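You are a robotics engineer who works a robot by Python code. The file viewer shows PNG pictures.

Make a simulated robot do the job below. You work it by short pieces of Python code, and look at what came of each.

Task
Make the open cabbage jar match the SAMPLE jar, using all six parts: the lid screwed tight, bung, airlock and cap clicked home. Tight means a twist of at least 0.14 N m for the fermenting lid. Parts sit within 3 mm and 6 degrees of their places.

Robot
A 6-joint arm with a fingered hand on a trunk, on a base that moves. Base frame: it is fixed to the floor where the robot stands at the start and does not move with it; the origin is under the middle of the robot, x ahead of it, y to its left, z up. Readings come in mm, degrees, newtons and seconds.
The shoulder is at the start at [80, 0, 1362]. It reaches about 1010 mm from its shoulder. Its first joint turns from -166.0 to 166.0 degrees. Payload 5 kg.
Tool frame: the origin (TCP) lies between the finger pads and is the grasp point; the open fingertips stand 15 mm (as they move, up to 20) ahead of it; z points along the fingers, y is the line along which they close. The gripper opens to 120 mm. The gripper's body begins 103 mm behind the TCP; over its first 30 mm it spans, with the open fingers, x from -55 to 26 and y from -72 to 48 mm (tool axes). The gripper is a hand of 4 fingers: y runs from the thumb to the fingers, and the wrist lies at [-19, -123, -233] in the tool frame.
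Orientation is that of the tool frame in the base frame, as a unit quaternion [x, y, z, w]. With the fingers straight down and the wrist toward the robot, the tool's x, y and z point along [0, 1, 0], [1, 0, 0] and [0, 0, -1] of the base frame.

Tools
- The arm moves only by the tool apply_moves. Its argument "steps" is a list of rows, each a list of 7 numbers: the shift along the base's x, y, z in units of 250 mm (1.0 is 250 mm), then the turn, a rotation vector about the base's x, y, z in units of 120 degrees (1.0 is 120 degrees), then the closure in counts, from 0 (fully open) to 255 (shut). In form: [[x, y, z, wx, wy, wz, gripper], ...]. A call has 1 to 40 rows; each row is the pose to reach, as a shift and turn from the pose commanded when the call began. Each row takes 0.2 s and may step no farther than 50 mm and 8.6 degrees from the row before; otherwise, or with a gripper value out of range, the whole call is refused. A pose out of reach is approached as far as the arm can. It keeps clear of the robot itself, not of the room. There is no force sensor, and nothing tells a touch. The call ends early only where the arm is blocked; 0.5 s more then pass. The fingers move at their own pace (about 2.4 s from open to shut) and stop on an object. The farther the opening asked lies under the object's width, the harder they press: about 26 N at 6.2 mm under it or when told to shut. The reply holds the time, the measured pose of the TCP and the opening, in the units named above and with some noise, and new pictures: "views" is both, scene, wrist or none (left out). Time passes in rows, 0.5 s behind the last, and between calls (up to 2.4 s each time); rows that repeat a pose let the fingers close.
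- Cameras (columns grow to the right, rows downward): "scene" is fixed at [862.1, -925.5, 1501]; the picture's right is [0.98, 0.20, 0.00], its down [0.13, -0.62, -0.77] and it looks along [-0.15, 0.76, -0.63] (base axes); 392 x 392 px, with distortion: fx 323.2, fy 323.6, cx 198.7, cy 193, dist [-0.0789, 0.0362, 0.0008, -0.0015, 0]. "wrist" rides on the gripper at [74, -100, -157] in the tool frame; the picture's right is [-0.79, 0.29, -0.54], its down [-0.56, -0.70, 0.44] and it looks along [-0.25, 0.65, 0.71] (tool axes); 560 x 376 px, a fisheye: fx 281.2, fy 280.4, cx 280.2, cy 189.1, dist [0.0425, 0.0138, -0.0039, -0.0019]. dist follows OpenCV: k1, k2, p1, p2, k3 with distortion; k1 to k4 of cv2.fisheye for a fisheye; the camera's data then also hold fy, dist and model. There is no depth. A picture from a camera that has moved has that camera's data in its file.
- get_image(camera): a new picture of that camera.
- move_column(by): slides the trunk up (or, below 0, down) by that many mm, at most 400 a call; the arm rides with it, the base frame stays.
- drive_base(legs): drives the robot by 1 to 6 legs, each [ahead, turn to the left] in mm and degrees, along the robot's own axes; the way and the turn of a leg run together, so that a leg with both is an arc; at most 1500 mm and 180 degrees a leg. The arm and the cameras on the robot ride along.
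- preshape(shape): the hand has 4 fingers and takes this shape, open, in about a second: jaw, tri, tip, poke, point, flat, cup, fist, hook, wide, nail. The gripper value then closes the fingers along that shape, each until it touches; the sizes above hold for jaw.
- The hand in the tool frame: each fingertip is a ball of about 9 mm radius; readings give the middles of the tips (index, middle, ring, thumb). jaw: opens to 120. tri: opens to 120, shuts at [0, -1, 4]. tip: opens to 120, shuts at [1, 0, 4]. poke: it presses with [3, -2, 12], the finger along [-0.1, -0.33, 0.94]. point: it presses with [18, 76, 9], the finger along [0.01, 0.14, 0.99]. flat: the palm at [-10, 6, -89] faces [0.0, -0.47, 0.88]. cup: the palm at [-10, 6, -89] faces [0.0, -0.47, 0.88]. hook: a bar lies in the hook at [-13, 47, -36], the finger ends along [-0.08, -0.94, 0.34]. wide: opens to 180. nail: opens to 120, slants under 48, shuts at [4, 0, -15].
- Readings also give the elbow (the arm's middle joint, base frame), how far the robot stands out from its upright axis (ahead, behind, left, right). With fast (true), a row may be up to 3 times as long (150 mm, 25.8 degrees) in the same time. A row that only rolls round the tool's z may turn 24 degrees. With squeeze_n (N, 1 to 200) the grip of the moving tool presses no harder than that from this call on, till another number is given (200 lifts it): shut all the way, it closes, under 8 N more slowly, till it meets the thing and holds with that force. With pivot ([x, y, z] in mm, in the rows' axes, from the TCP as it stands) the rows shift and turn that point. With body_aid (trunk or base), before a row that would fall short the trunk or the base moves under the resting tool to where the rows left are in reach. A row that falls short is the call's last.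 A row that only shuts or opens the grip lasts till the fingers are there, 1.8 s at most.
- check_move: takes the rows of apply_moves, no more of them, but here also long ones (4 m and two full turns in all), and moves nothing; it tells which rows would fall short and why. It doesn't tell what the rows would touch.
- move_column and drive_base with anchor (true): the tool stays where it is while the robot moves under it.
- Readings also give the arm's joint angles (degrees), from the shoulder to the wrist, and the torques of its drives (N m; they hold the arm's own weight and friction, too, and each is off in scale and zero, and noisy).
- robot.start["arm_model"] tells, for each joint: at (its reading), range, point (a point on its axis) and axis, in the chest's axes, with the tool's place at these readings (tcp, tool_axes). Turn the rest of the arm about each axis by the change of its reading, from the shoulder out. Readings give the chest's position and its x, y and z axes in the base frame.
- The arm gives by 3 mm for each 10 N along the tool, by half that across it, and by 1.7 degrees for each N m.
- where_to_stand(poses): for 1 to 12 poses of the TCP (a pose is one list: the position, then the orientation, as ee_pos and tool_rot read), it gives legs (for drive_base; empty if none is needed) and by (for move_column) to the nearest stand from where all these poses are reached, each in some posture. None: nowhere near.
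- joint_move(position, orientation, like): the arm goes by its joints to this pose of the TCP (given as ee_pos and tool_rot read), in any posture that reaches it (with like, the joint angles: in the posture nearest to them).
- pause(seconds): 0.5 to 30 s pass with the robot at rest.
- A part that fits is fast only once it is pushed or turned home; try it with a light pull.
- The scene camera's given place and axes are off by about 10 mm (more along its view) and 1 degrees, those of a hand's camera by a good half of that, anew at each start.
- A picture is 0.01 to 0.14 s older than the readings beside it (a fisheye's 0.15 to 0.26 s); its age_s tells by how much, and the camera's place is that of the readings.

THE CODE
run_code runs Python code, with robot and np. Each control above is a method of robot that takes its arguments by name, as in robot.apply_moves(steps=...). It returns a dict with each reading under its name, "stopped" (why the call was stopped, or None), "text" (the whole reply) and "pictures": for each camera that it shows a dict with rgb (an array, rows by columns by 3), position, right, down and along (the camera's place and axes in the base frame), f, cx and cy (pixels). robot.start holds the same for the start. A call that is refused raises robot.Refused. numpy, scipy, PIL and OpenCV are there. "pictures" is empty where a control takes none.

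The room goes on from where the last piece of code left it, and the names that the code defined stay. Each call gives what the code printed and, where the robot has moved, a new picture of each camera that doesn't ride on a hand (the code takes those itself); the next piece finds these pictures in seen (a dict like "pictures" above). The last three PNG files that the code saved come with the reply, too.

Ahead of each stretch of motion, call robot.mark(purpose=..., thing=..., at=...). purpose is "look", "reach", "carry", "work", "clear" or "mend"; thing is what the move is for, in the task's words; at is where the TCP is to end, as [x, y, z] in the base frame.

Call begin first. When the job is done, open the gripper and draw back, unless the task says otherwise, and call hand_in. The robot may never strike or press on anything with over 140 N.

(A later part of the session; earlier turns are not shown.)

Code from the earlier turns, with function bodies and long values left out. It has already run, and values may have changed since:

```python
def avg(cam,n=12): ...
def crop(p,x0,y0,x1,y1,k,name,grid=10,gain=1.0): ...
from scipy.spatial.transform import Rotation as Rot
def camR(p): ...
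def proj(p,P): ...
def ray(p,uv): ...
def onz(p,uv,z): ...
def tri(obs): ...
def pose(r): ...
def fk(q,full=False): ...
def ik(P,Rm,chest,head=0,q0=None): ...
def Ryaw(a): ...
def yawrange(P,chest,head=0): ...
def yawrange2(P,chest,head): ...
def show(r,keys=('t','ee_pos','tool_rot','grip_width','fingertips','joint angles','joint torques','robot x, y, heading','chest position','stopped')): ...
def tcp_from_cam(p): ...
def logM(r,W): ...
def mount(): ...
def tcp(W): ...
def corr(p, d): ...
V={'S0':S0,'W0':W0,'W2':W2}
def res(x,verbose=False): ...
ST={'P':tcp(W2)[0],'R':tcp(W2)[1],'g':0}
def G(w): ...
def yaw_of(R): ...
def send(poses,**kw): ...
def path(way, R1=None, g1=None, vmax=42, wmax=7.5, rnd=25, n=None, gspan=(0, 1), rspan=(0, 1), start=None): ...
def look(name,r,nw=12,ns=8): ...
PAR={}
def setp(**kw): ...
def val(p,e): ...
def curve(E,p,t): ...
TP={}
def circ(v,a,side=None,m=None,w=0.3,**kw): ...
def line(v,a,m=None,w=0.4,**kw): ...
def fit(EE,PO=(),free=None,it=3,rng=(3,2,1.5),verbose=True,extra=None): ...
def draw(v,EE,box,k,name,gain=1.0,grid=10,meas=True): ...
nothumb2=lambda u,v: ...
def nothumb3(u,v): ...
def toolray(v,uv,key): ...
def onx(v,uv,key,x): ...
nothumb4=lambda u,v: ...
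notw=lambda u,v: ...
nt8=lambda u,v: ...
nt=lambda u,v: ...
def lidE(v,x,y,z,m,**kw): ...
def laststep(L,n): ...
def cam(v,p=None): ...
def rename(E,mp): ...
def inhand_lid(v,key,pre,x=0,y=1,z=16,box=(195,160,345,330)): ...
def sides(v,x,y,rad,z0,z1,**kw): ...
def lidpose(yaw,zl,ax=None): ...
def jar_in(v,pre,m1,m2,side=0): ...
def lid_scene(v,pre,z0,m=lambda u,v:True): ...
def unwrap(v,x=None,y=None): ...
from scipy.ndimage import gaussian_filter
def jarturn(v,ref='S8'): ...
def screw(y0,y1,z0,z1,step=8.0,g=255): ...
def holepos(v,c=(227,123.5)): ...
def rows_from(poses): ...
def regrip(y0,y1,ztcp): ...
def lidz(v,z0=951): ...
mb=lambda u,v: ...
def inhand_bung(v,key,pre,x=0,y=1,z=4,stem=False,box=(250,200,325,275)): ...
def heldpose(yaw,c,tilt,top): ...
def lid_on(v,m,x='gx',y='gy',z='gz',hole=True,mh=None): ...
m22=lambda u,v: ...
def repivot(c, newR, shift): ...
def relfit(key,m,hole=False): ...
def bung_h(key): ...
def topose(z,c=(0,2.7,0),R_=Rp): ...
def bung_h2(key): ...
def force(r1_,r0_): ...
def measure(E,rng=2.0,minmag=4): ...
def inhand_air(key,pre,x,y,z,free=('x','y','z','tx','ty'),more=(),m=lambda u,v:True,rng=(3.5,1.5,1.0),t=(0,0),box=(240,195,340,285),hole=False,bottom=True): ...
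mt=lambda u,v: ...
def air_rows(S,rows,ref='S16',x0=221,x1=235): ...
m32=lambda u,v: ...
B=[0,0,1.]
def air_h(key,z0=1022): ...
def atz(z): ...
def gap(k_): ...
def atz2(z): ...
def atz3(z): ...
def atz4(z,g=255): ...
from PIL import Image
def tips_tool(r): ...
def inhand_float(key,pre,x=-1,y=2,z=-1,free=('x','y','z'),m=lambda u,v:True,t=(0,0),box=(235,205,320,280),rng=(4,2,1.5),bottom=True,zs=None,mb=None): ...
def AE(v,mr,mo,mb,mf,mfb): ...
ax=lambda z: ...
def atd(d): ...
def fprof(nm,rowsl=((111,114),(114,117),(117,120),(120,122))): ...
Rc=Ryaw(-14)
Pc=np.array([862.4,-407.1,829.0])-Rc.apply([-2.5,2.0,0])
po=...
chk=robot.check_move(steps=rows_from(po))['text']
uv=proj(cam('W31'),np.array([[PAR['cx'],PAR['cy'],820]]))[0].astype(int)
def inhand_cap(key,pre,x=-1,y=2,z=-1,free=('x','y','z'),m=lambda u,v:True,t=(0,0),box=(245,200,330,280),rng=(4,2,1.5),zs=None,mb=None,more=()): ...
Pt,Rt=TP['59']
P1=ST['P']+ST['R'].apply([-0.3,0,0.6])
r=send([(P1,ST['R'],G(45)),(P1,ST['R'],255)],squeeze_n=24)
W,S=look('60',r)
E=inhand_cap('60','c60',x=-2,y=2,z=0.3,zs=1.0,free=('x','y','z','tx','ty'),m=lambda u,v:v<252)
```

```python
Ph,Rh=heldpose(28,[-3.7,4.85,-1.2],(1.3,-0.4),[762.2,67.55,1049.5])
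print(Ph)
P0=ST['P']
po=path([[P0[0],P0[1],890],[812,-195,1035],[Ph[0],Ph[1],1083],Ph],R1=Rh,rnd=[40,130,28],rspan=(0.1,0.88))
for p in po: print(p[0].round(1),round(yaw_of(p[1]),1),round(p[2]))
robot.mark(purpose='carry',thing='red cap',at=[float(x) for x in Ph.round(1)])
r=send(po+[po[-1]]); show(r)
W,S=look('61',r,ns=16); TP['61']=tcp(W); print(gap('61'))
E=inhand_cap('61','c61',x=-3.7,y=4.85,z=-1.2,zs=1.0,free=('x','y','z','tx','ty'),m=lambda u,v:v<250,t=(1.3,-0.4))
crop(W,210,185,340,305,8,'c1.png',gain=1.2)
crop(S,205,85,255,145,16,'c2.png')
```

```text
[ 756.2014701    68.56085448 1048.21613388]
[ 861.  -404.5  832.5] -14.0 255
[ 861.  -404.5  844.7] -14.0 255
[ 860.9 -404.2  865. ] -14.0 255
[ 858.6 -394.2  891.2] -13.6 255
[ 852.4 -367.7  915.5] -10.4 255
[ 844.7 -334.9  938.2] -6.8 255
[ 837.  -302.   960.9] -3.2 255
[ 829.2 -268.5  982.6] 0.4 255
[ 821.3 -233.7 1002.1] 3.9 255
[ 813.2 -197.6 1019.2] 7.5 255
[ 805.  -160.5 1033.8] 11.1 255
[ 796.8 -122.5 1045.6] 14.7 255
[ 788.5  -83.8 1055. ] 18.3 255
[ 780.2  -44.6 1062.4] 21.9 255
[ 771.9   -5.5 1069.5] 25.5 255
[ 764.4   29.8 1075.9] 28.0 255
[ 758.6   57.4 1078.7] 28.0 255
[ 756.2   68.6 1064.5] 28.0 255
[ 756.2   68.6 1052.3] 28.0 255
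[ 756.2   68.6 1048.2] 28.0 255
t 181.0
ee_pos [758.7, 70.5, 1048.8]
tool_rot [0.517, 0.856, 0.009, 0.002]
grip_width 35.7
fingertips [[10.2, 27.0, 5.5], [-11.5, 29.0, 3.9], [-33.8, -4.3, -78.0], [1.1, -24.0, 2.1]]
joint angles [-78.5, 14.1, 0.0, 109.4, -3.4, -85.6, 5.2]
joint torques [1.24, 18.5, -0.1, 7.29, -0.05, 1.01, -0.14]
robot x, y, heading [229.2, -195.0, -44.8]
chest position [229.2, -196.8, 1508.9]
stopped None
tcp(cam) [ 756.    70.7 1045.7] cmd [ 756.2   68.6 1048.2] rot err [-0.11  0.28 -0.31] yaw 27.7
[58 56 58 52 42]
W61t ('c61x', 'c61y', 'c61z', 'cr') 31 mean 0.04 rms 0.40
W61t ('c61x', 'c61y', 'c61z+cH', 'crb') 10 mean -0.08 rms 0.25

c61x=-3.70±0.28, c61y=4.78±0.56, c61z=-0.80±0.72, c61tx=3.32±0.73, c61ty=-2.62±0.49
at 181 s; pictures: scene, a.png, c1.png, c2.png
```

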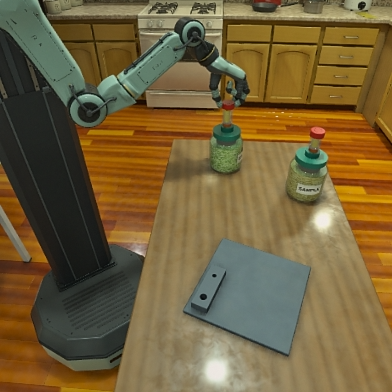

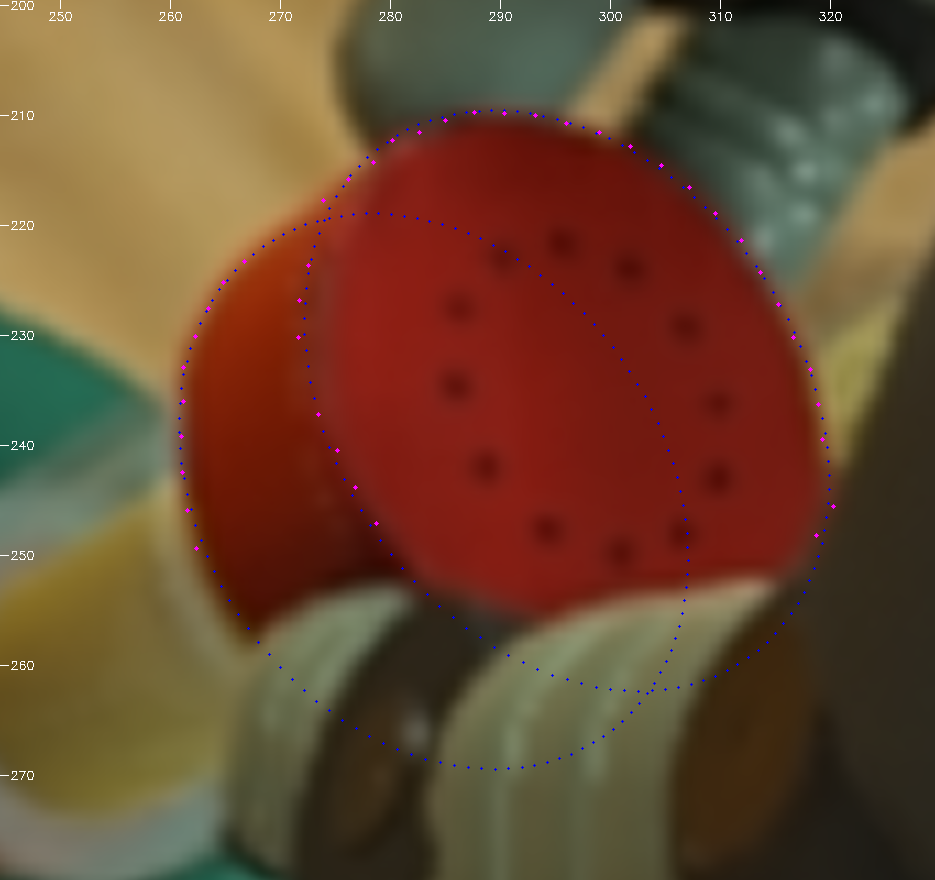

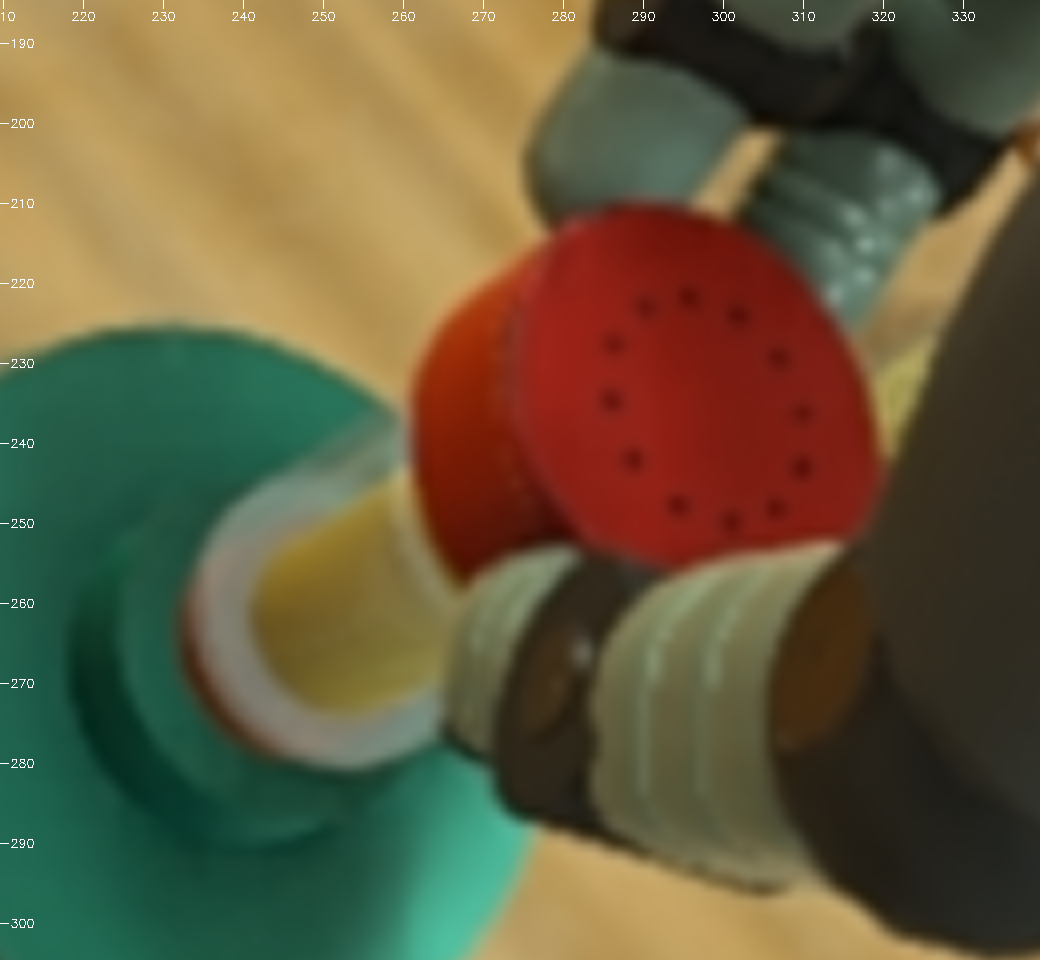

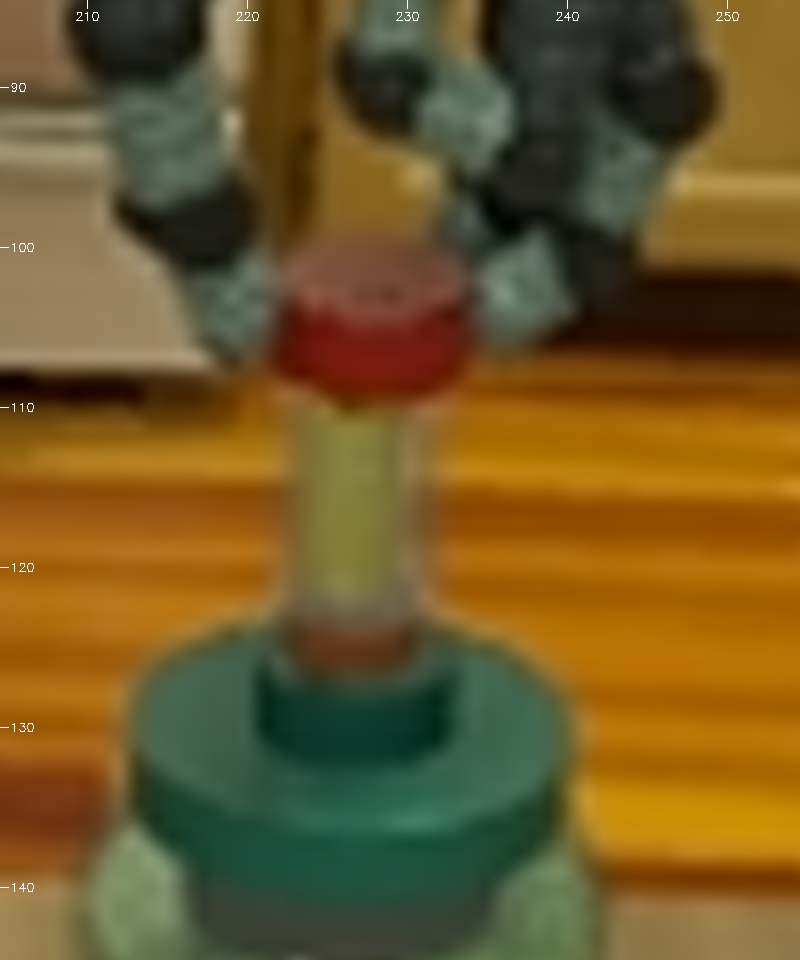

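```python
from scipy.optimize import least_squares as lsq
def dots(W,guess):
    im=gaussian_filter(W['rgb'][...,0],0.5); bg=gaussian_filter(W['rgb'][...,0],2.5); d=bg-im; out=[]
    for u,v in guess:
        for _ in range(3):
            ys,xs=np.mgrid[int(round(v))-2:int(round(v))+3,int(round(u))-2:int(round(u))+3]
            w=np.clip(d[ys,xs]-0.3*d[ys,xs].max(),0,None); u,v=(w*xs).sum()/w.sum(),(w*ys).sum()/w.sum()
        out.append((u,v))
    return np.array(out)
g59=np.array([(292.4,223.5),(298.6,226),(303.5,231.4),(306,238.3),(305.5,245.3),(302,250.2),(296.4,251.7),(290,249.8),(284.3,244),(281.9,236.7),(282.5,229.7),(286.4,224.7)])
g61=np.array([(295.7,221.7),(301.7,224),(307,229.3),(309.9,236.1),(309.9,243.1),(306.6,248),(301,249.7),(294.3,247.7),(288.7,242),(286,234.5),(286.3,227.7),(290.2,222.8)])
D={'59':dots(V['W59'],g59),'60':dots(V['W60'],g61+[.4,-.5]),'61':dots(V['W61'],g61)}
def ring(key,x):
    a=np.radians(x[5]+x[7]*30*np.arange(12)); Q=np.c_[x[6]*np.cos(a),x[6]*np.sin(a),0*a]
    Q=Rot.from_rotvec(np.radians([x[3],x[4],0])).apply(Q)+x[:3]; Pt,Rt=TP[key]
    return proj(cam('W'+key+'t'),Pt+Rt.apply(Q))
best=None
for sg in (1,-1):
  for ph in range(0,360,60):
    o=lsq(lambda p:(ring('59',np.r_[p[0],p[1],0.9,p[2],p[3],p[4],p[5],sg])-D['59']).ravel(),[-2,2,0,0,ph,11])
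    if o.x[5]>0 and(best is None or o.cost<best[0]): best=(o.cost,sg,o.x)
print(best)
sg=best[1]; rr=best[2][5]
for k in ('60','61'):
    o=lsq(lambda p:(ring(k,np.r_[p[:6],rr,sg])-D[k]).ravel(),[-3,4,0,0,0,best[2][4]])
    print(k,o.x.round(2),np.sqrt(np.mean(o.fun**2)).round(2),(np.sqrt(np.diag(np.linalg.inv(o.jac.T@o.jac)))*0.12).round(2))
Pt,Rt,El=relfit('61',lambda u,v: not(u>245 and v<290))
print(Pt)
E61=AE('W61',lambda u,v:False,lambda u,v:u<266 and v>244,lambda u,v:u<260 ,lambda u,v:False,None)
fit(E61,free=['bx2','by2','qx3','qy3'],rng=(3,2,1.5),verbose=2)
print('bottom off',np.array([PAR['qx3'],PAR['qy3']])-ax(PAR['qz3']))
draw('W61',El+E61,(215,205,325,295),9,'b.png',gain=1.2)
c=np.array([PAR['c61x'],PAR['c61y'],PAR['c61z']]); tl=Rot.from_rotvec(np.radians([PAR['c61tx'],PAR['c61ty'],0]))
print('top',(Pt+Rt.apply(c)).round(1),'bottom',(Pt+Rt.apply(c+tl.apply([0,0,17]))).round(1))
im=V['S61']['rgb']
for y in range(99,112): print(y,np.round(im[y,219:237,0]-im[y,219:237,1]).astype(int))
print(proj(cam('S61'),np.array([[761.3,67.3,z] for z in (1024,1032,1040,1049)])).round(2))
```

```text
(np.float64(0.15894900660241162), 1, array([-2.97547576,  2.71910574, -0.29349827, -0.01860183, 61.83606607, 10.97237437]))
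60 [-4.05  4.41 -2.48  1.17  0.64 60.97] 0.1 [0.27 0.36 0.5  0.34 0.34 0.18]
61 [-3.13  2.87 -3.7   2.07 -0.35 61.2 ] 0.12 [0.26 0.35 0.49 0.33 0.34 0.18]
W61 ('gx', 'gy', 'gz', 'lr') 35 mean -0.02 rms 0.18
W61 ('gx', 'gy', 'gz+lzb-lz', 'lrb') 17 mean -0.10 rms 0.35
W61 ('gx', 'gy', 'gz', 'lrb') 20 mean 0.18 rms 0.33

W61nx=-0.81±0.17, W61ny=-1.63±0.07, W61nz=7.05±0.40
[ 755.18536798   69.07265832 1052.78491963]
W61 ('px', 'py', 'pz', 'ari') 0 
W61 ('px', 'py', 'pz', 'aro2') 7 mean -0.42 rms 0.13
W61 ('bx2', 'by2', 'bz2', 'arb') 23 mean -0.17 rms 0.38
W61 ('qx2', 'qy2', 'qz2', 'frt') 0 
W61 ('qx3', 'qy3', 'qz3', 'frb') 15 mean -0.03 rms 0.14

bx2=760.62±0.10, by2=67.05±0.16, qx3=758.91±0.08, qy3=66.82±0.10
bottom off [-1.76375016 -0.24398912]
top [ 761.1   68.  1053.6] bottom [ 760.8   67.1 1036.7]
99 [ 2  6 15 24 30 34 37 39 40 40 39 35 24  8 -4 -9 -9 -8]
100 [ -3   0  10  24  35  38  40  41  41  41  40  37  30  18   6  -4 -10 -13]
101 [ -9  -8   4  23  37  42  42  42  42  42  41  41  38  32  21   5  -9 -18]
102 [-15 -13  -2  20  39  45  45  44  43  42  42  43  44  42  32  12  -9 -20]
103 [-18 -16  -4  21  44  54  53  49  46  45  45  47  50  49  39  17  -7 -19]
104 [-18 -15  -2  26  54  67  68  63  58  56  56  59  61  60  49  23  -2 -16]
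105 [-14 -10   6  34  63  78  82  80  76  73  73  75  76  73  59  32   6  -8]
106 [-3  3 20 45 68 83 90 91 89 88 87 87 86 80 66 44 21  9]
107 [14 22 37 55 71 83 90 94 95 94 93 92 88 82 71 55 40 32]
108 [32 40 49 58 66 74 83 88 90 90 89 88 84 78 70 62 55 51]
109 [42 49 53 53 52 55 62 68 70 71 71 71 70 67 65 64 62 60]
110 [47 52 53 47 38 34 35 38 41 42 43 46 50 54 59 63 64 63]
111 [50 53 52 44 30 20 16 17 18 19 21 28 36 46 55 61 63 63]
[[227.54 109.06]
 [227.67 106.82]
 [227.79 104.56]
 [227.93 101.99]]
at 181 s; pictures: b.png
```

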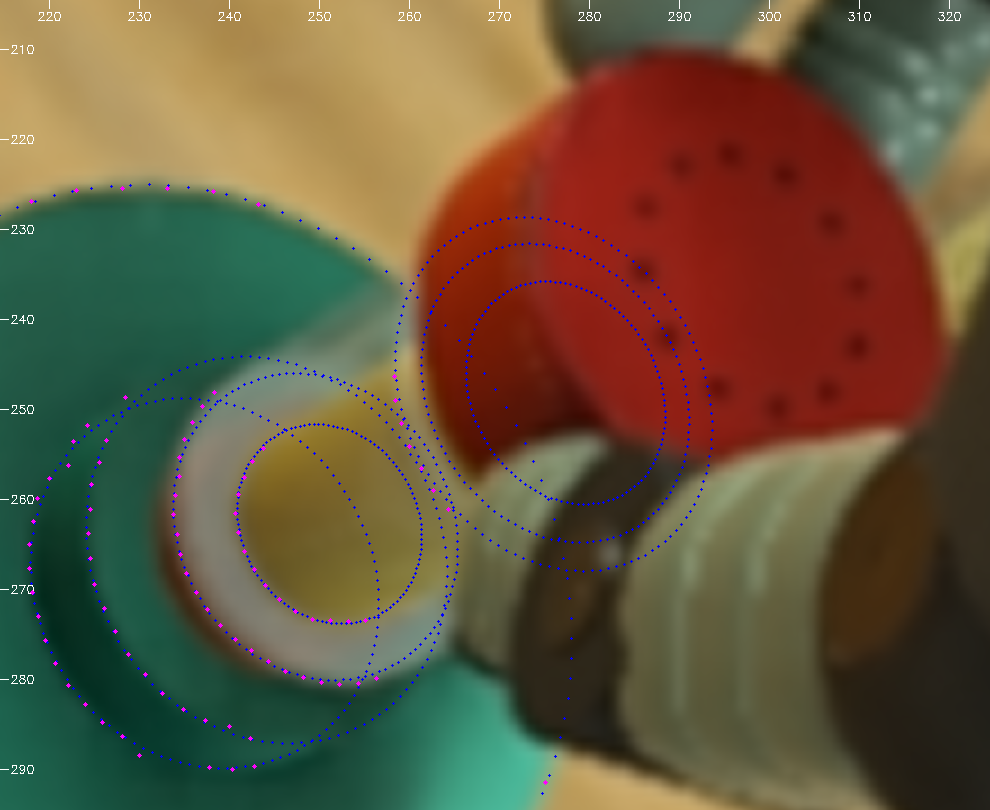

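```python
cc=np.array([-3.0,4.0,-1.5])
Rn=Ryaw(28)*Rot.from_rotvec(np.radians([2.0,-0.4,0])).inv()
P1,R1=repivot(cc,Rn,[-0.4,-0.1,-11.0])
robot.mark(purpose='carry',thing='red cap',at=[float(x) for x in P1.round(1)])
Pa,_=repivot(cc,Rn,[-0.4,-0.1,-2.0])
po=[(Pa,R1,255),(P1+[0,0,5.5],R1,255),(P1+[0,0,2],R1,255),(P1,R1,255),(P1,R1,255)]
rhover=r
r=send(po); show(r)
W,S=look('62',r,ns=16); TP['62']=tcp(W); print(gap('62'),force(r,rhover))
Pt,Rt,El=relfit('62',lambda u,v: not(u>248 and v<290)); print(Pt)
D['62']=dots(W,D['61'])
def ringfit(k):
    o=lsq(lambda p:(ring(k,np.r_[p[:6],rr,sg])-D[k]).ravel(),[-3,4,0,0,0,best[2][4]]); print(k,o.x.round(2),(D[k]-D['61']).mean(0).round(2))
V['W62t']=V['W62']; ringfit('62')
crop(W,210,185,340,305,8,'c1.png',gain=1.2)
a=crop(S,212,97,242,137,22,None); b=crop(S,301,121,331,161,22,None)
Image.fromarray(np.hstack([a,b])).save('c2.png')
```

```text
t 182.3
ee_pos [755.7, 68.6, 1037.5]
tool_rot [0.516, 0.856, 0.019, 0.005]
grip_width 35.7
fingertips [[10.2, 27.0, 5.5], [-11.5, 29.0, 3.9], [-33.8, -4.3, -78.0], [1.1, -24.0, 2.1]]
joint angles [-78.5, 12.6, 0.0, 109.1, -3.3, -82.6, 5.4]
joint torques [-0.17, 19.43, -0.46, 7.75, -0.18, 0.92, -0.16]
robot x, y, heading [229.2, -195.0, -44.8]
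chest position [229.2, -196.9, 1508.9]
stopped None
tcp(cam) [ 755.9   69.  1037.2] cmd [ 755.8   68.5 1037.2] rot err [ 0.24 -0.04 -0.24] yaw 27.7
[58 56 59 52 42] [ 1.5 -0.5 -1.5]
W62 ('gx', 'gy', 'gz', 'lr') 33 mean 0.01 rms 0.25
W62 ('gx', 'gy', 'gz+lzb-lz', 'lrb') 18 mean -0.07 rms 0.36
W62 ('gx', 'gy', 'gz', 'lrb') 17 mean 0.17 rms 0.19

W62nx=-1.88±0.18, W62ny=-0.46±0.07, W62nz=0.92±0.37
[ 753.99495212   68.51340613 1038.15613459]
62 [-3.24  3.01 -3.52  1.98 -0.41 61.22] [0.01 0.  ]
at 182 s; pictures: scene, c1.png, c2.png
```

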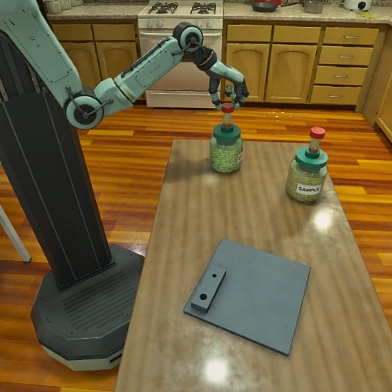

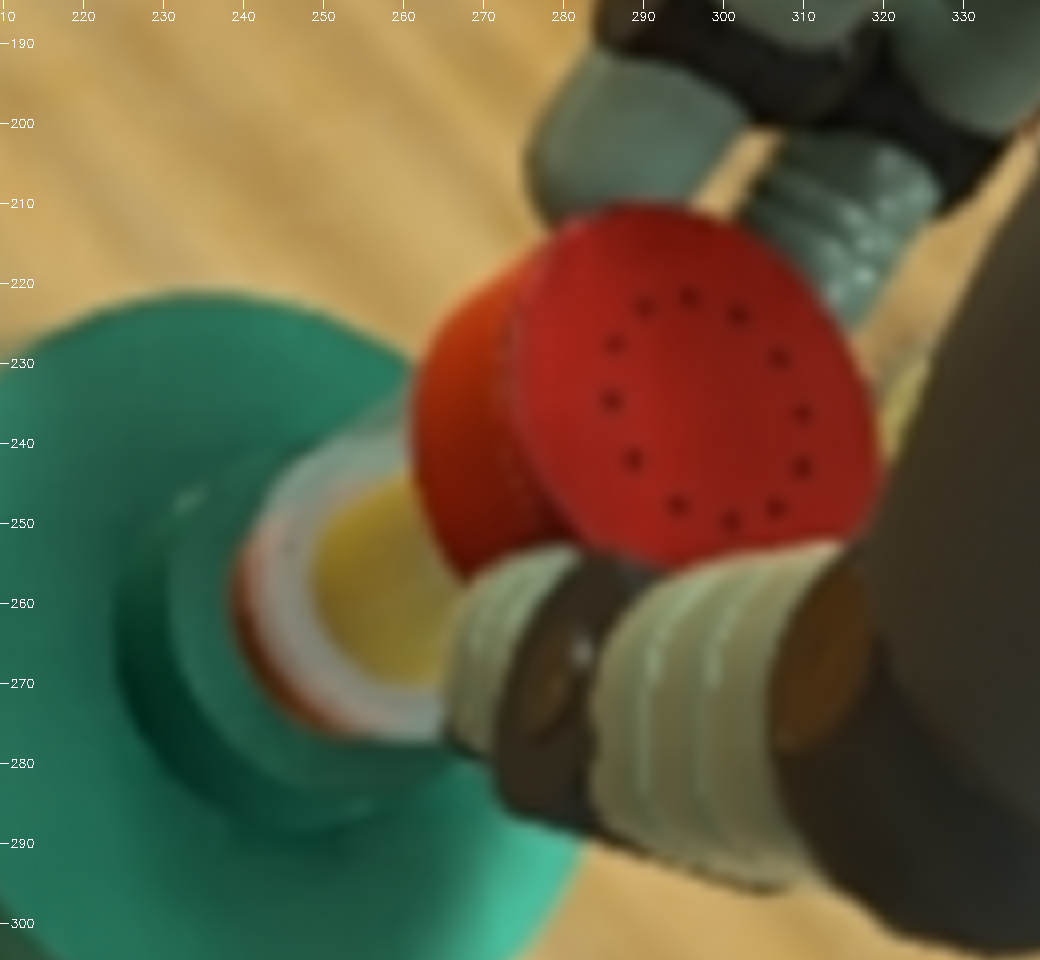

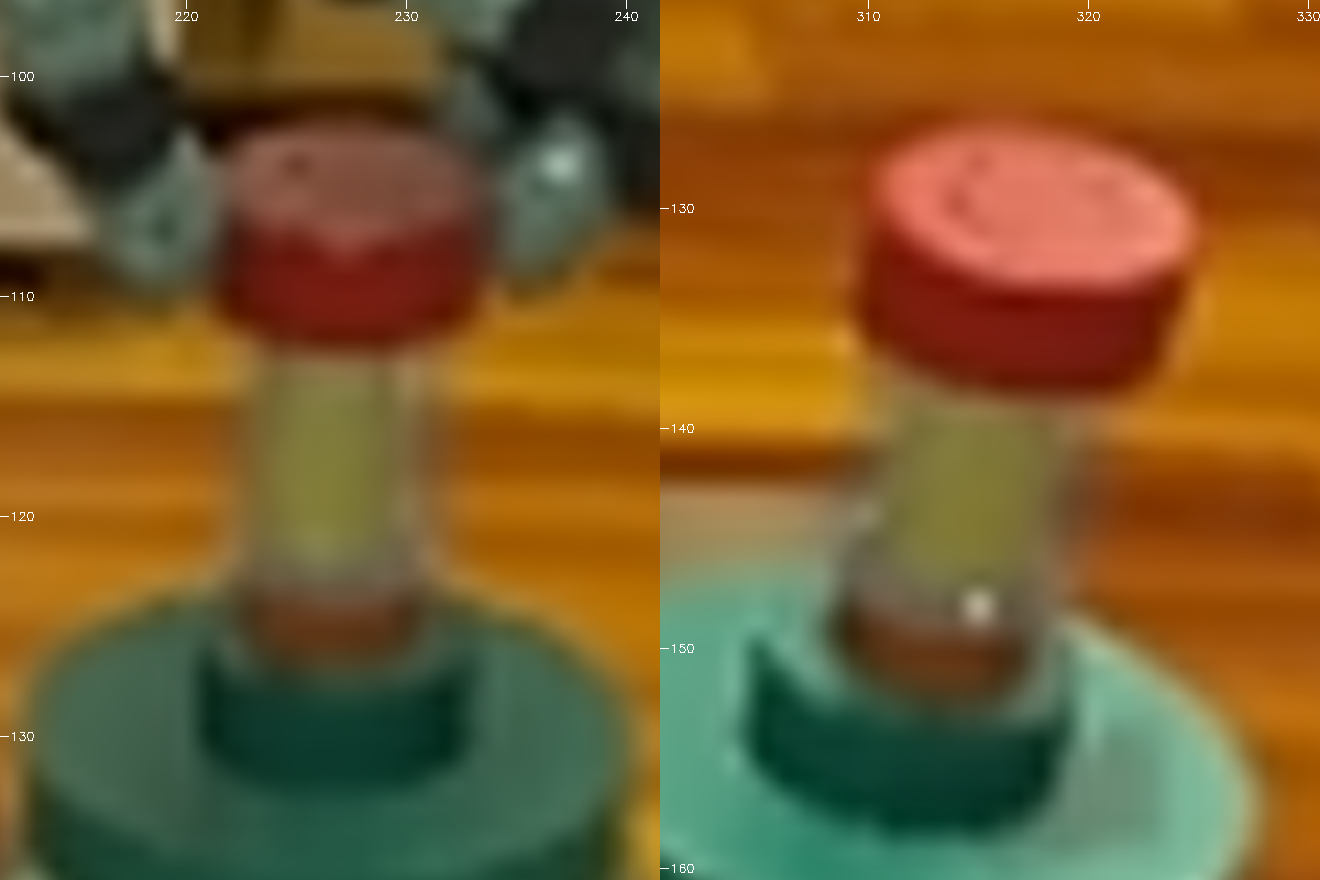

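```python
def caprows(k,rows=(107,108,109)):
    im=V['S'+k]['rgb']
    for y in rows: print(y,np.round(im[y,219:237,0]-im[y,219:237,1]).astype(int))
def capcol(k):
    im=V['S'+k]['rgb']; print(k,'G',np.round(im[100:116,226:230,1].mean(1)).astype(int))
caprows('62'); capcol('62')
Pg=ST['P'].copy(); Rg=ST['R']; yt=Ryaw(28).apply([0,1,0])
def atd(d,d0=3.0): return Pg+np.array([0,0,-d])-0.056*max(d-d0,0)*yt
rfree=r
robot.mark(purpose='work',thing='red cap',at=[float(x) for x in atd(4).round(1)])
r=send([(atd(d),Rg,255) for d in (2.5,4.5,4.5)]); show(r)
def cap_state(k,r):
    W,S=look(k,r,ns=16); TP[k]=tcp(W); V['W'+k+'t']=W; print('gap',gap(k),'F',force(r,rfree))
    Pt,Rt,El=relfit(k,lambda u,v: not(u>250 and v<290)); print(Pt.round(1))
    D[k]=dots(W,D[list(D)[-1]]); ringfit(k); caprows(k); capcol(k)
    crop(W,210,185,340,305,8,'c1.png',gain=1.2)
    a=crop(S,212,97,242,137,22,None); b=crop(S,301,121,331,161,22,None)
    Image.fromarray(np.hstack([a,b])).save('c2.png')
cap_state('63',r)
```

```text
107 [-17 -12   4  31  54  65  66  65  64  63  61  61  62  58  41  15  -6 -14]
108 [-14  -7  11  38  62  74  79  79  79  78  76  75  73  67  49  22   1  -4]
109 [-4  5 23 48 68 80 86 88 89 88 86 83 80 72 56 35 18 15]
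62 G [ 87  34  46  82  80  77  77  76  41  28  29  30  35  97 115 115]
t 183.1
ee_pos [756.2, 68.2, 1032.9]
tool_rot [0.516, 0.856, 0.019, 0.006]
grip_width 35.7
fingertips [[10.2, 27.0, 5.5], [-11.5, 29.0, 3.9], [-33.8, -4.3, -78.0], [1.1, -24.0, 2.1]]
joint angles [-78.4, 12.3, 0.0, 108.8, -3.2, -82.0, 5.4]
joint torques [-0.23, 18.11, 1.16, 5.73, 0.0, 0.44, -0.14]
robot x, y, heading [229.2, -195.0, -44.8]
chest position [228.9, -197.0, 1508.9]
stopped None
tcp(cam) [ 755.6   67.9 1032.3] cmd [ 755.7   68.4 1032.7] rot err [ 0.27 -0.1  -0.3 ] yaw 27.7
gap [57 55 60 53 43] F [-0.5 -0.8  4.2]
W63 ('gx', 'gy', 'gz', 'lr') 33 mean 0.00 rms 0.23
W63 ('gx', 'gy', 'gz+lzb-lz', 'lrb') 17 mean -0.03 rms 0.31
W63 ('gx', 'gy', 'gz', 'lrb') 21 mean 0.04 rms 0.21

W63nx=-1.20±0.18, W63ny=0.46±0.07, W63nz=2.43±0.37
[ 754.4   68.4 1034.7]
63 [-3.3   3.07 -3.75  1.69  0.13 60.9 ] [ 0.3  -0.16]
107 [-16 -12   3  27  46  53  54  53  53  52  50  49  48  46  35  12  -8 -17]
108 [-15 -10   7  34  54  63  65  66  65  64  62  60  57  53  38  14  -6 -14]
109 [-11  -4  16  43  65  76  80  82  81  81  79  75  71  64  46  20   0  -5]
63 G [ 88  40  12  43  88  80  80  78  75  58  27  29  30  35 104 113]
at 183 s; pictures: scene, c1.png, c2.png
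```

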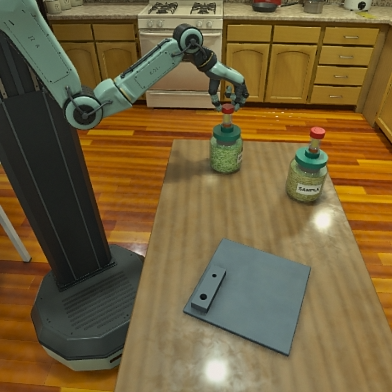

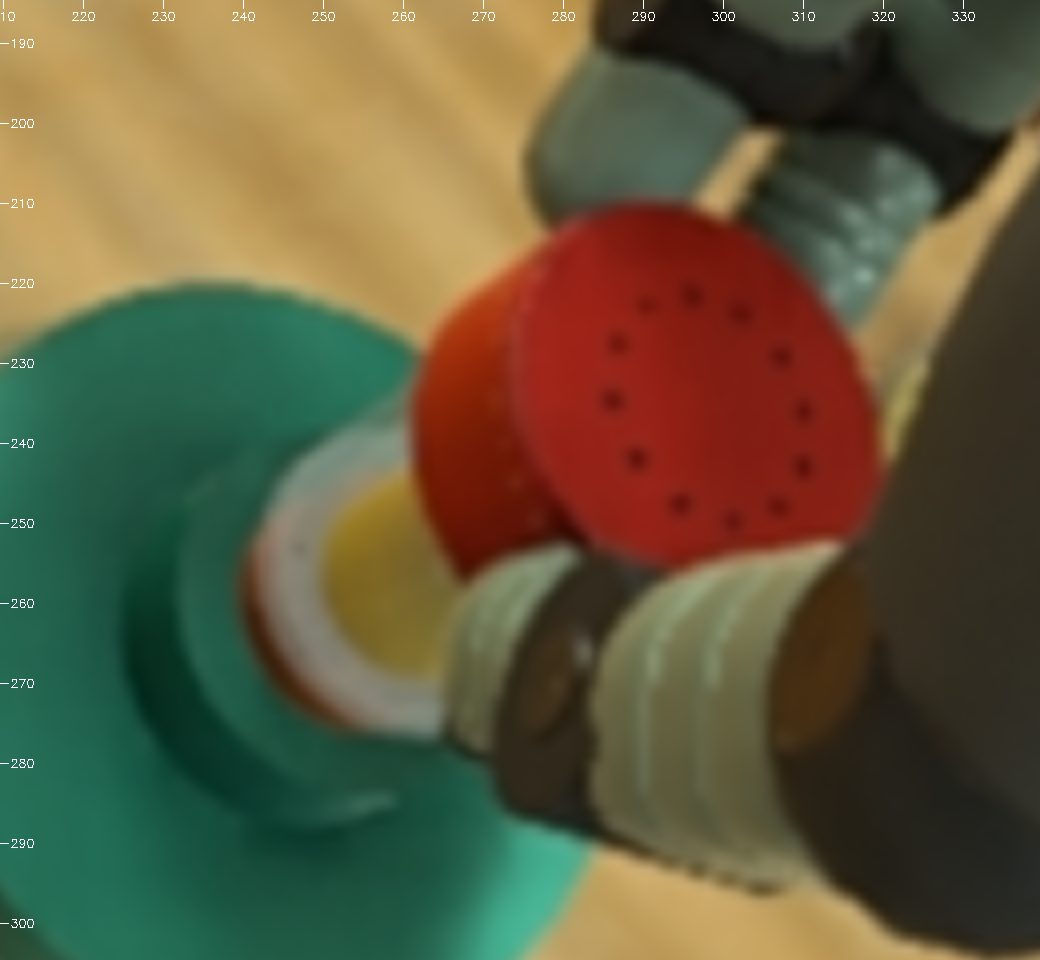

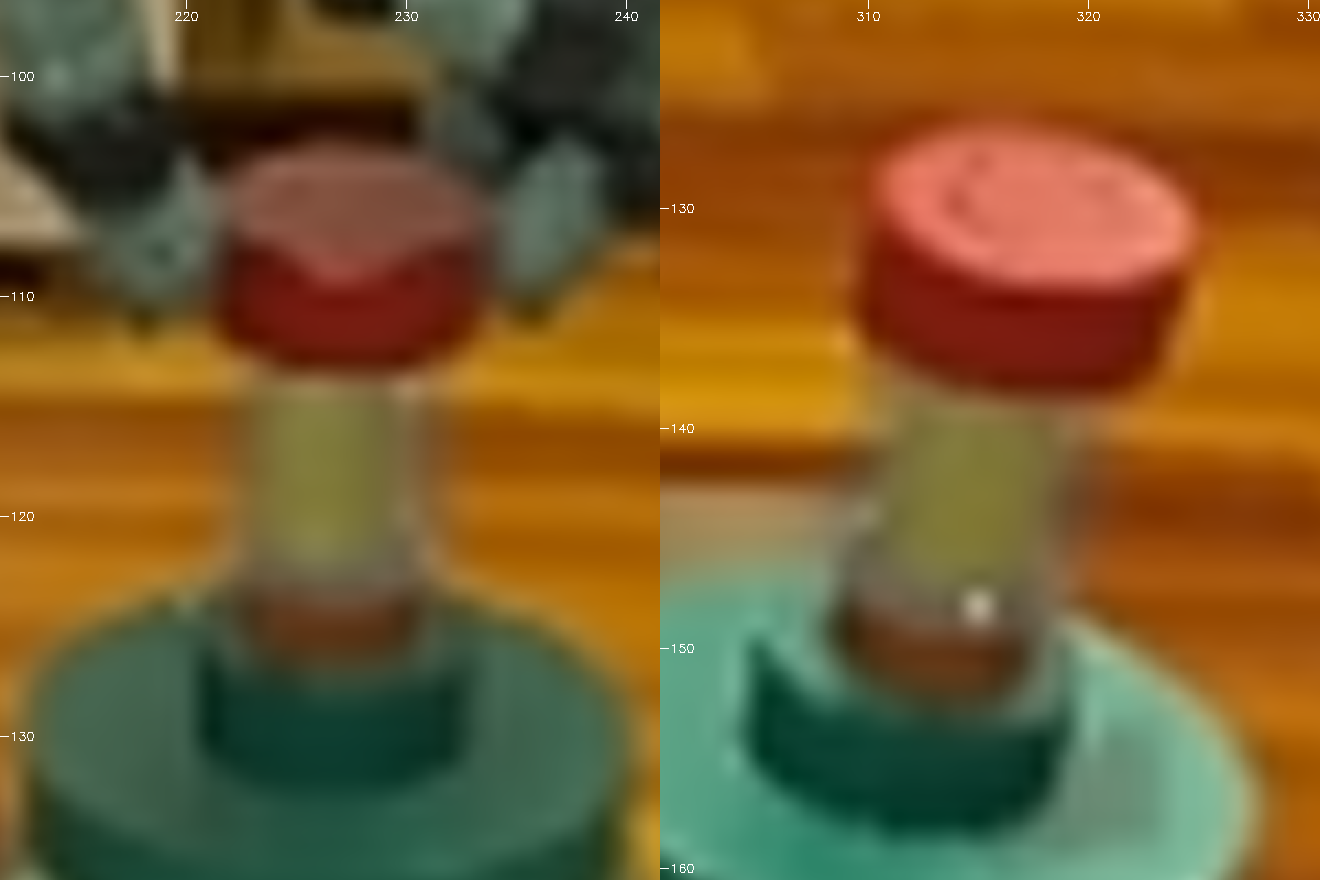

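```python
robot.mark(purpose='work',thing='red cap',at=[float(x) for x in atd(7).round(1)])
r=send([(atd(d,4.5),Rg,255) for d in (8,12.5,17,21,21)]); show(r)
cap_state('64',r)
```

```text
t 184.1
ee_pos [756.9, 70.0, 1028.7]
tool_rot [0.517, 0.856, 0.026, 0.008]
grip_width 36.6
fingertips [[11.1, 25.4, 4.4], [-12.3, 28.2, 2.9], [-33.8, -4.3, -78.0], [1.1, -24.0, 2.1]]
joint angles [-78.4, 11.8, 0.0, 108.0, -3.3, -79.9, 5.5]
joint torques [-0.12, 5.2, 0.07, -2.52, -0.64, -2.03, -0.35]
robot x, y, heading [229.1, -195.0, -44.8]
chest position [226.8, -197.7, 1507.8]
stopped None
tcp(cam) [ 757.9   68.8 1028.4] cmd [ 755.    68.  1016.2] rot err [ 0.75 -0.9  -0.31] yaw 27.7
gap [57 57 60 52 43] F [-0.8 -0.1 23.7]
W64 ('gx', 'gy', 'gz', 'lr') 34 mean 0.01 rms 0.22
W64 ('gx', 'gy', 'gz+lzb-lz', 'lrb') 16 mean -0.07 rms 0.36
W64 ('gx', 'gy', 'gz', 'lrb') 20 mean -0.06 rms 0.48

W64nx=-2.95±0.18, W64ny=0.50±0.07, W64nz=2.41±0.36
[ 754.9   69.3 1030.8]
64 [-3.73  3.38 -5.87  3.32 -0.6  60.8 ] [ 2.57 -1.13]
107 [-11  -7  10  33  49  55  54  53  51  50  49  49  50  51  41  18  -4 -16]
108 [-14 -10   7  33  56  64  64  62  60  59  59  61  63  62  49  21  -5 -17]
109 [-15 -10   6  35  62  76  79  77  75  74  75  77  77  71  52  22  -4 -14]
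64 G [ 93  44  15  14  84  73  76  75  76  61  26  29  30  32  78 107]
at 184 s; pictures: scene, c1.png, c2.png
```

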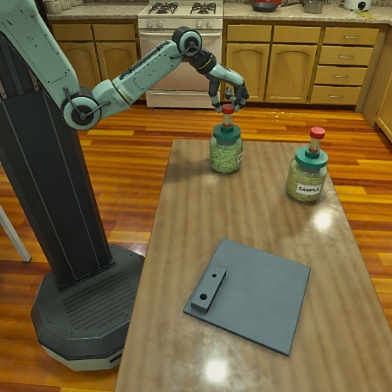

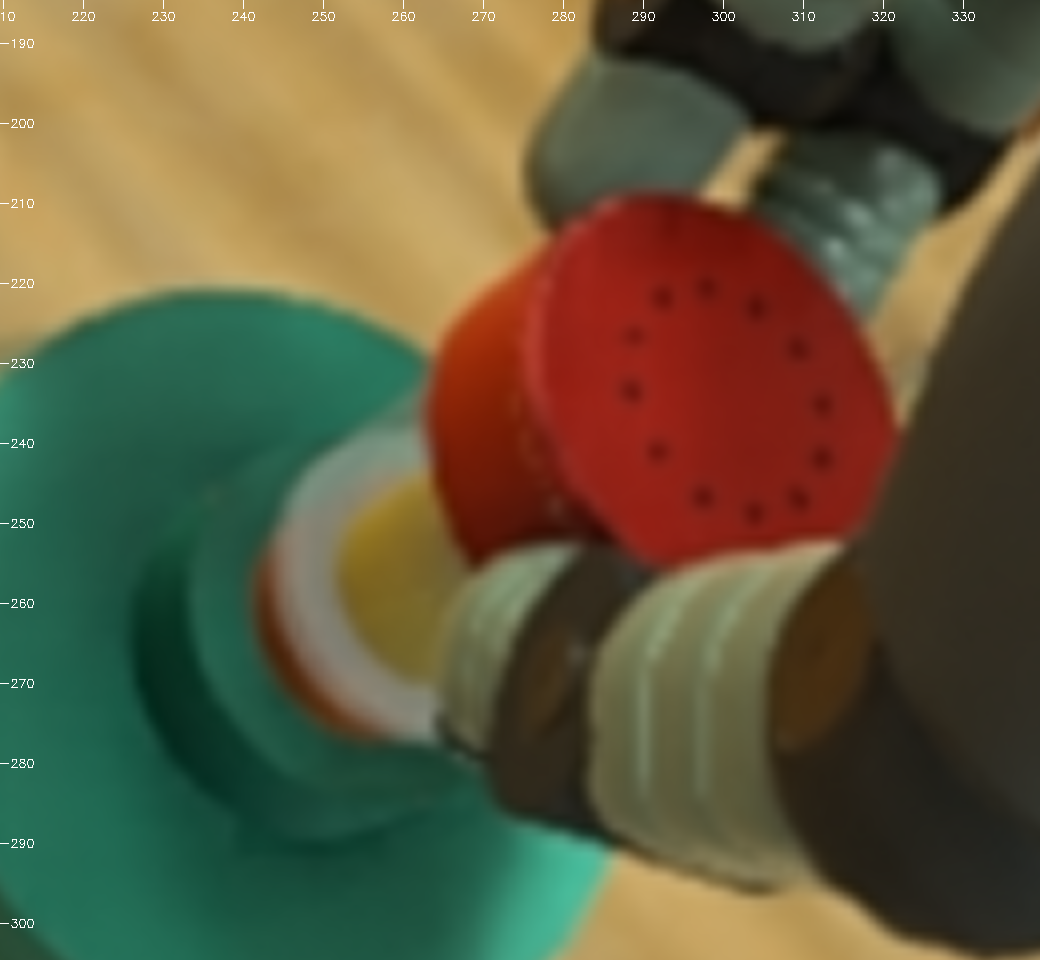

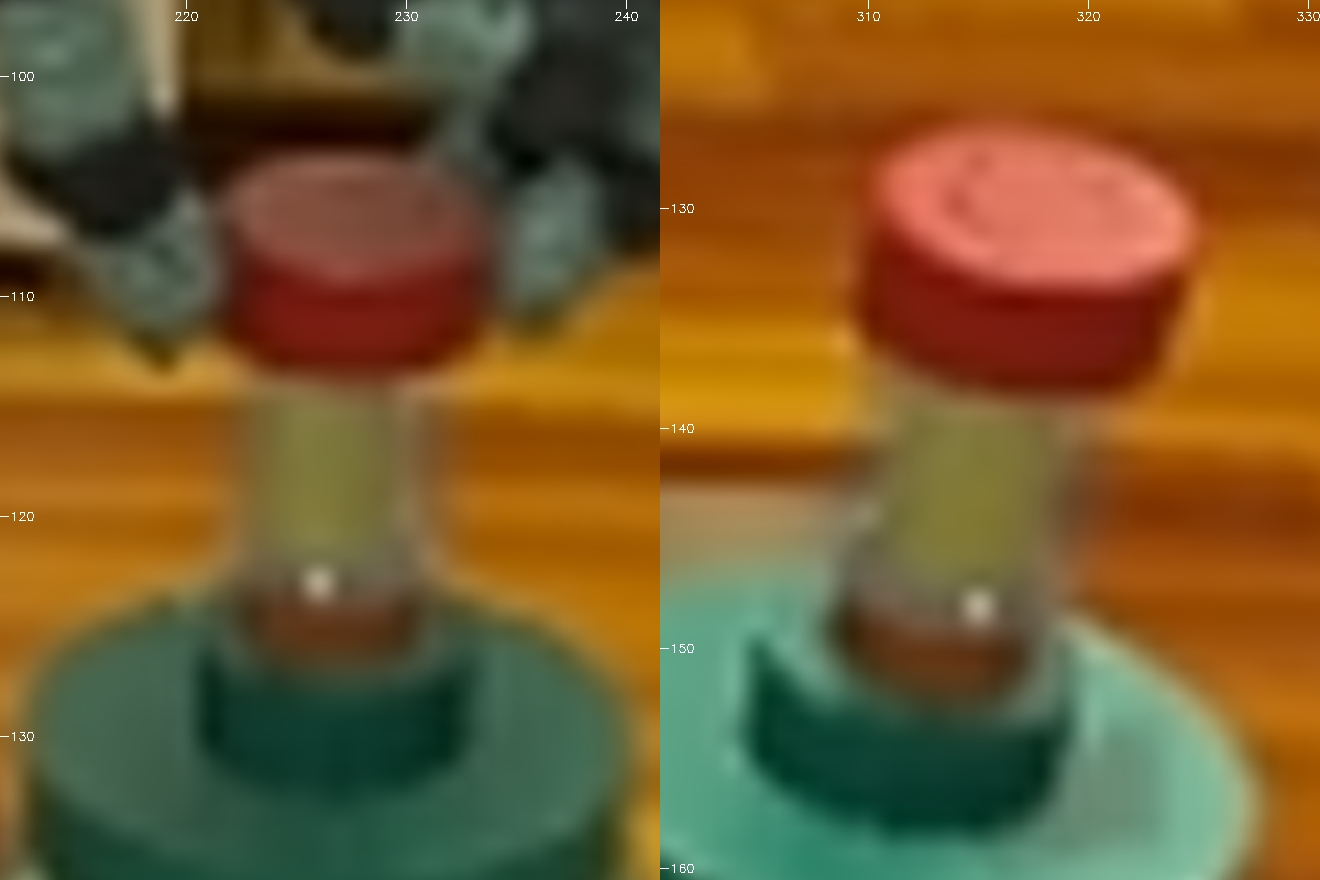

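```python
def cap_h(k,draw_=False):
    v='W'+k
    setp(hz1=1018.0,hx1=761.2,hy1=67.2,bz3=977.0)
    Eb=[circ(v,('bx2','by2','bz3','arb'),side='near',minmag=1.5,w=.3,m=lambda u,v:u<262,pol=-1,ch=B)]
    PAR['bx2'],PAR['by2']=761.0,67.2
    fit(Eb,free=['bz3','by2'],rng=(3,1.5,1),verbose=False)
    Ec=[circ(v,('hx1','hy1','hz1','crb'),side='near',w=.3,m=lambda u,v:v<251)]
    fit(Ec,free=['hz1','hy1'],rng=(4,2,1),verbose=False)
    print(k,'cup bottom %.2f y %.2f | cap bottom %.2f y %.2f | diff %.2f'%(PAR['bz3'],PAR['by2'],PAR['hz1'],PAR['hy1'],PAR['hz1']-PAR['bz3']))
    if draw_: draw(v,Eb+Ec,(225,205,325,295),9,'b.png',gain=1.2)
for k in ('62','63','64'): cap_h(k,True)
def scene_h(v,x,y,tag,fixy=True):
    setp(**{tag+'x':x,tag+'y':y,tag+'l':948.4,tag+'c':1034.5,tag+'b':1017.5,tag+'cx':x})
    El=[circ(v,(tag+'x',tag+'y',tag+'l','lr'),side='near',w=.2),circ(v,(tag+'x',tag+'y',tag+'l','lrb'),side='near',w=.3,minmag=2)]
    fit(El,free=[tag+'x',tag+'l'],rng=(2,1.5,1),verbose=False)
    Ec=[circ(v,(tag+'cx',tag+'y',tag+'c','cr'),w=.2),circ(v,(tag+'cx',tag+'y',tag+'b','crb'),side='near',w=.2)]
    fit(Ec,free=[tag+'cx',tag+'c',tag+'b'],rng=(2,1.5,1),verbose=False)
    print(v,tag,'lid x %.2f z %.2f | cap x %.2f top %.2f bottom %.2f | top-lid %.2f bottom-lid %.2f'%(PAR[tag+'x'],PAR[tag+'l'],PAR[tag+'cx'],PAR[tag+'c'],PAR[tag+'b'],PAR[tag+'c']-PAR[tag+'l'],PAR[tag+'b']-PAR[tag+'l']))
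    return El+Ec
for k in ('62','63','64'): Eo=scene_h('S'+k,761.4,67.3,'OO')
Es=scene_h('S64',1040.6,-39.2,'SS')
draw('S64',Eo,(208,97,246,142),20,'c1.png'); draw('S64',Es,(292,120,332,168),20,'c2.png')
```

```text
62 cup bottom 976.17 y 67.30 | cap bottom 1019.96 y 66.85 | diff 43.79
63 cup bottom 975.90 y 67.37 | cap bottom 1017.21 y 66.69 | diff 41.31
64 cup bottom 976.09 y 67.40 | cap bottom 1016.54 y 67.23 | diff 40.45
S62 OO lid x 761.98 z 947.92 | cap x 759.84 top 1038.92 bottom 1021.40 | top-lid 91.00 bottom-lid 73.48
S63 OO lid x 761.97 z 947.88 | cap x 760.61 top 1035.19 bottom 1017.96 | top-lid 87.31 bottom-lid 70.08
S64 OO lid x 761.95 z 947.82 | cap x 762.32 top 1034.22 bottom 1017.45 | top-lid 86.40 bottom-lid 69.63
S64 SS lid x 1040.50 z 948.46 | cap x 1040.07 top 1035.00 bottom 1017.75 | top-lid 86.54 bottom-lid 69.29
at 184 s; pictures: b.png, c1.png, c2.png
```

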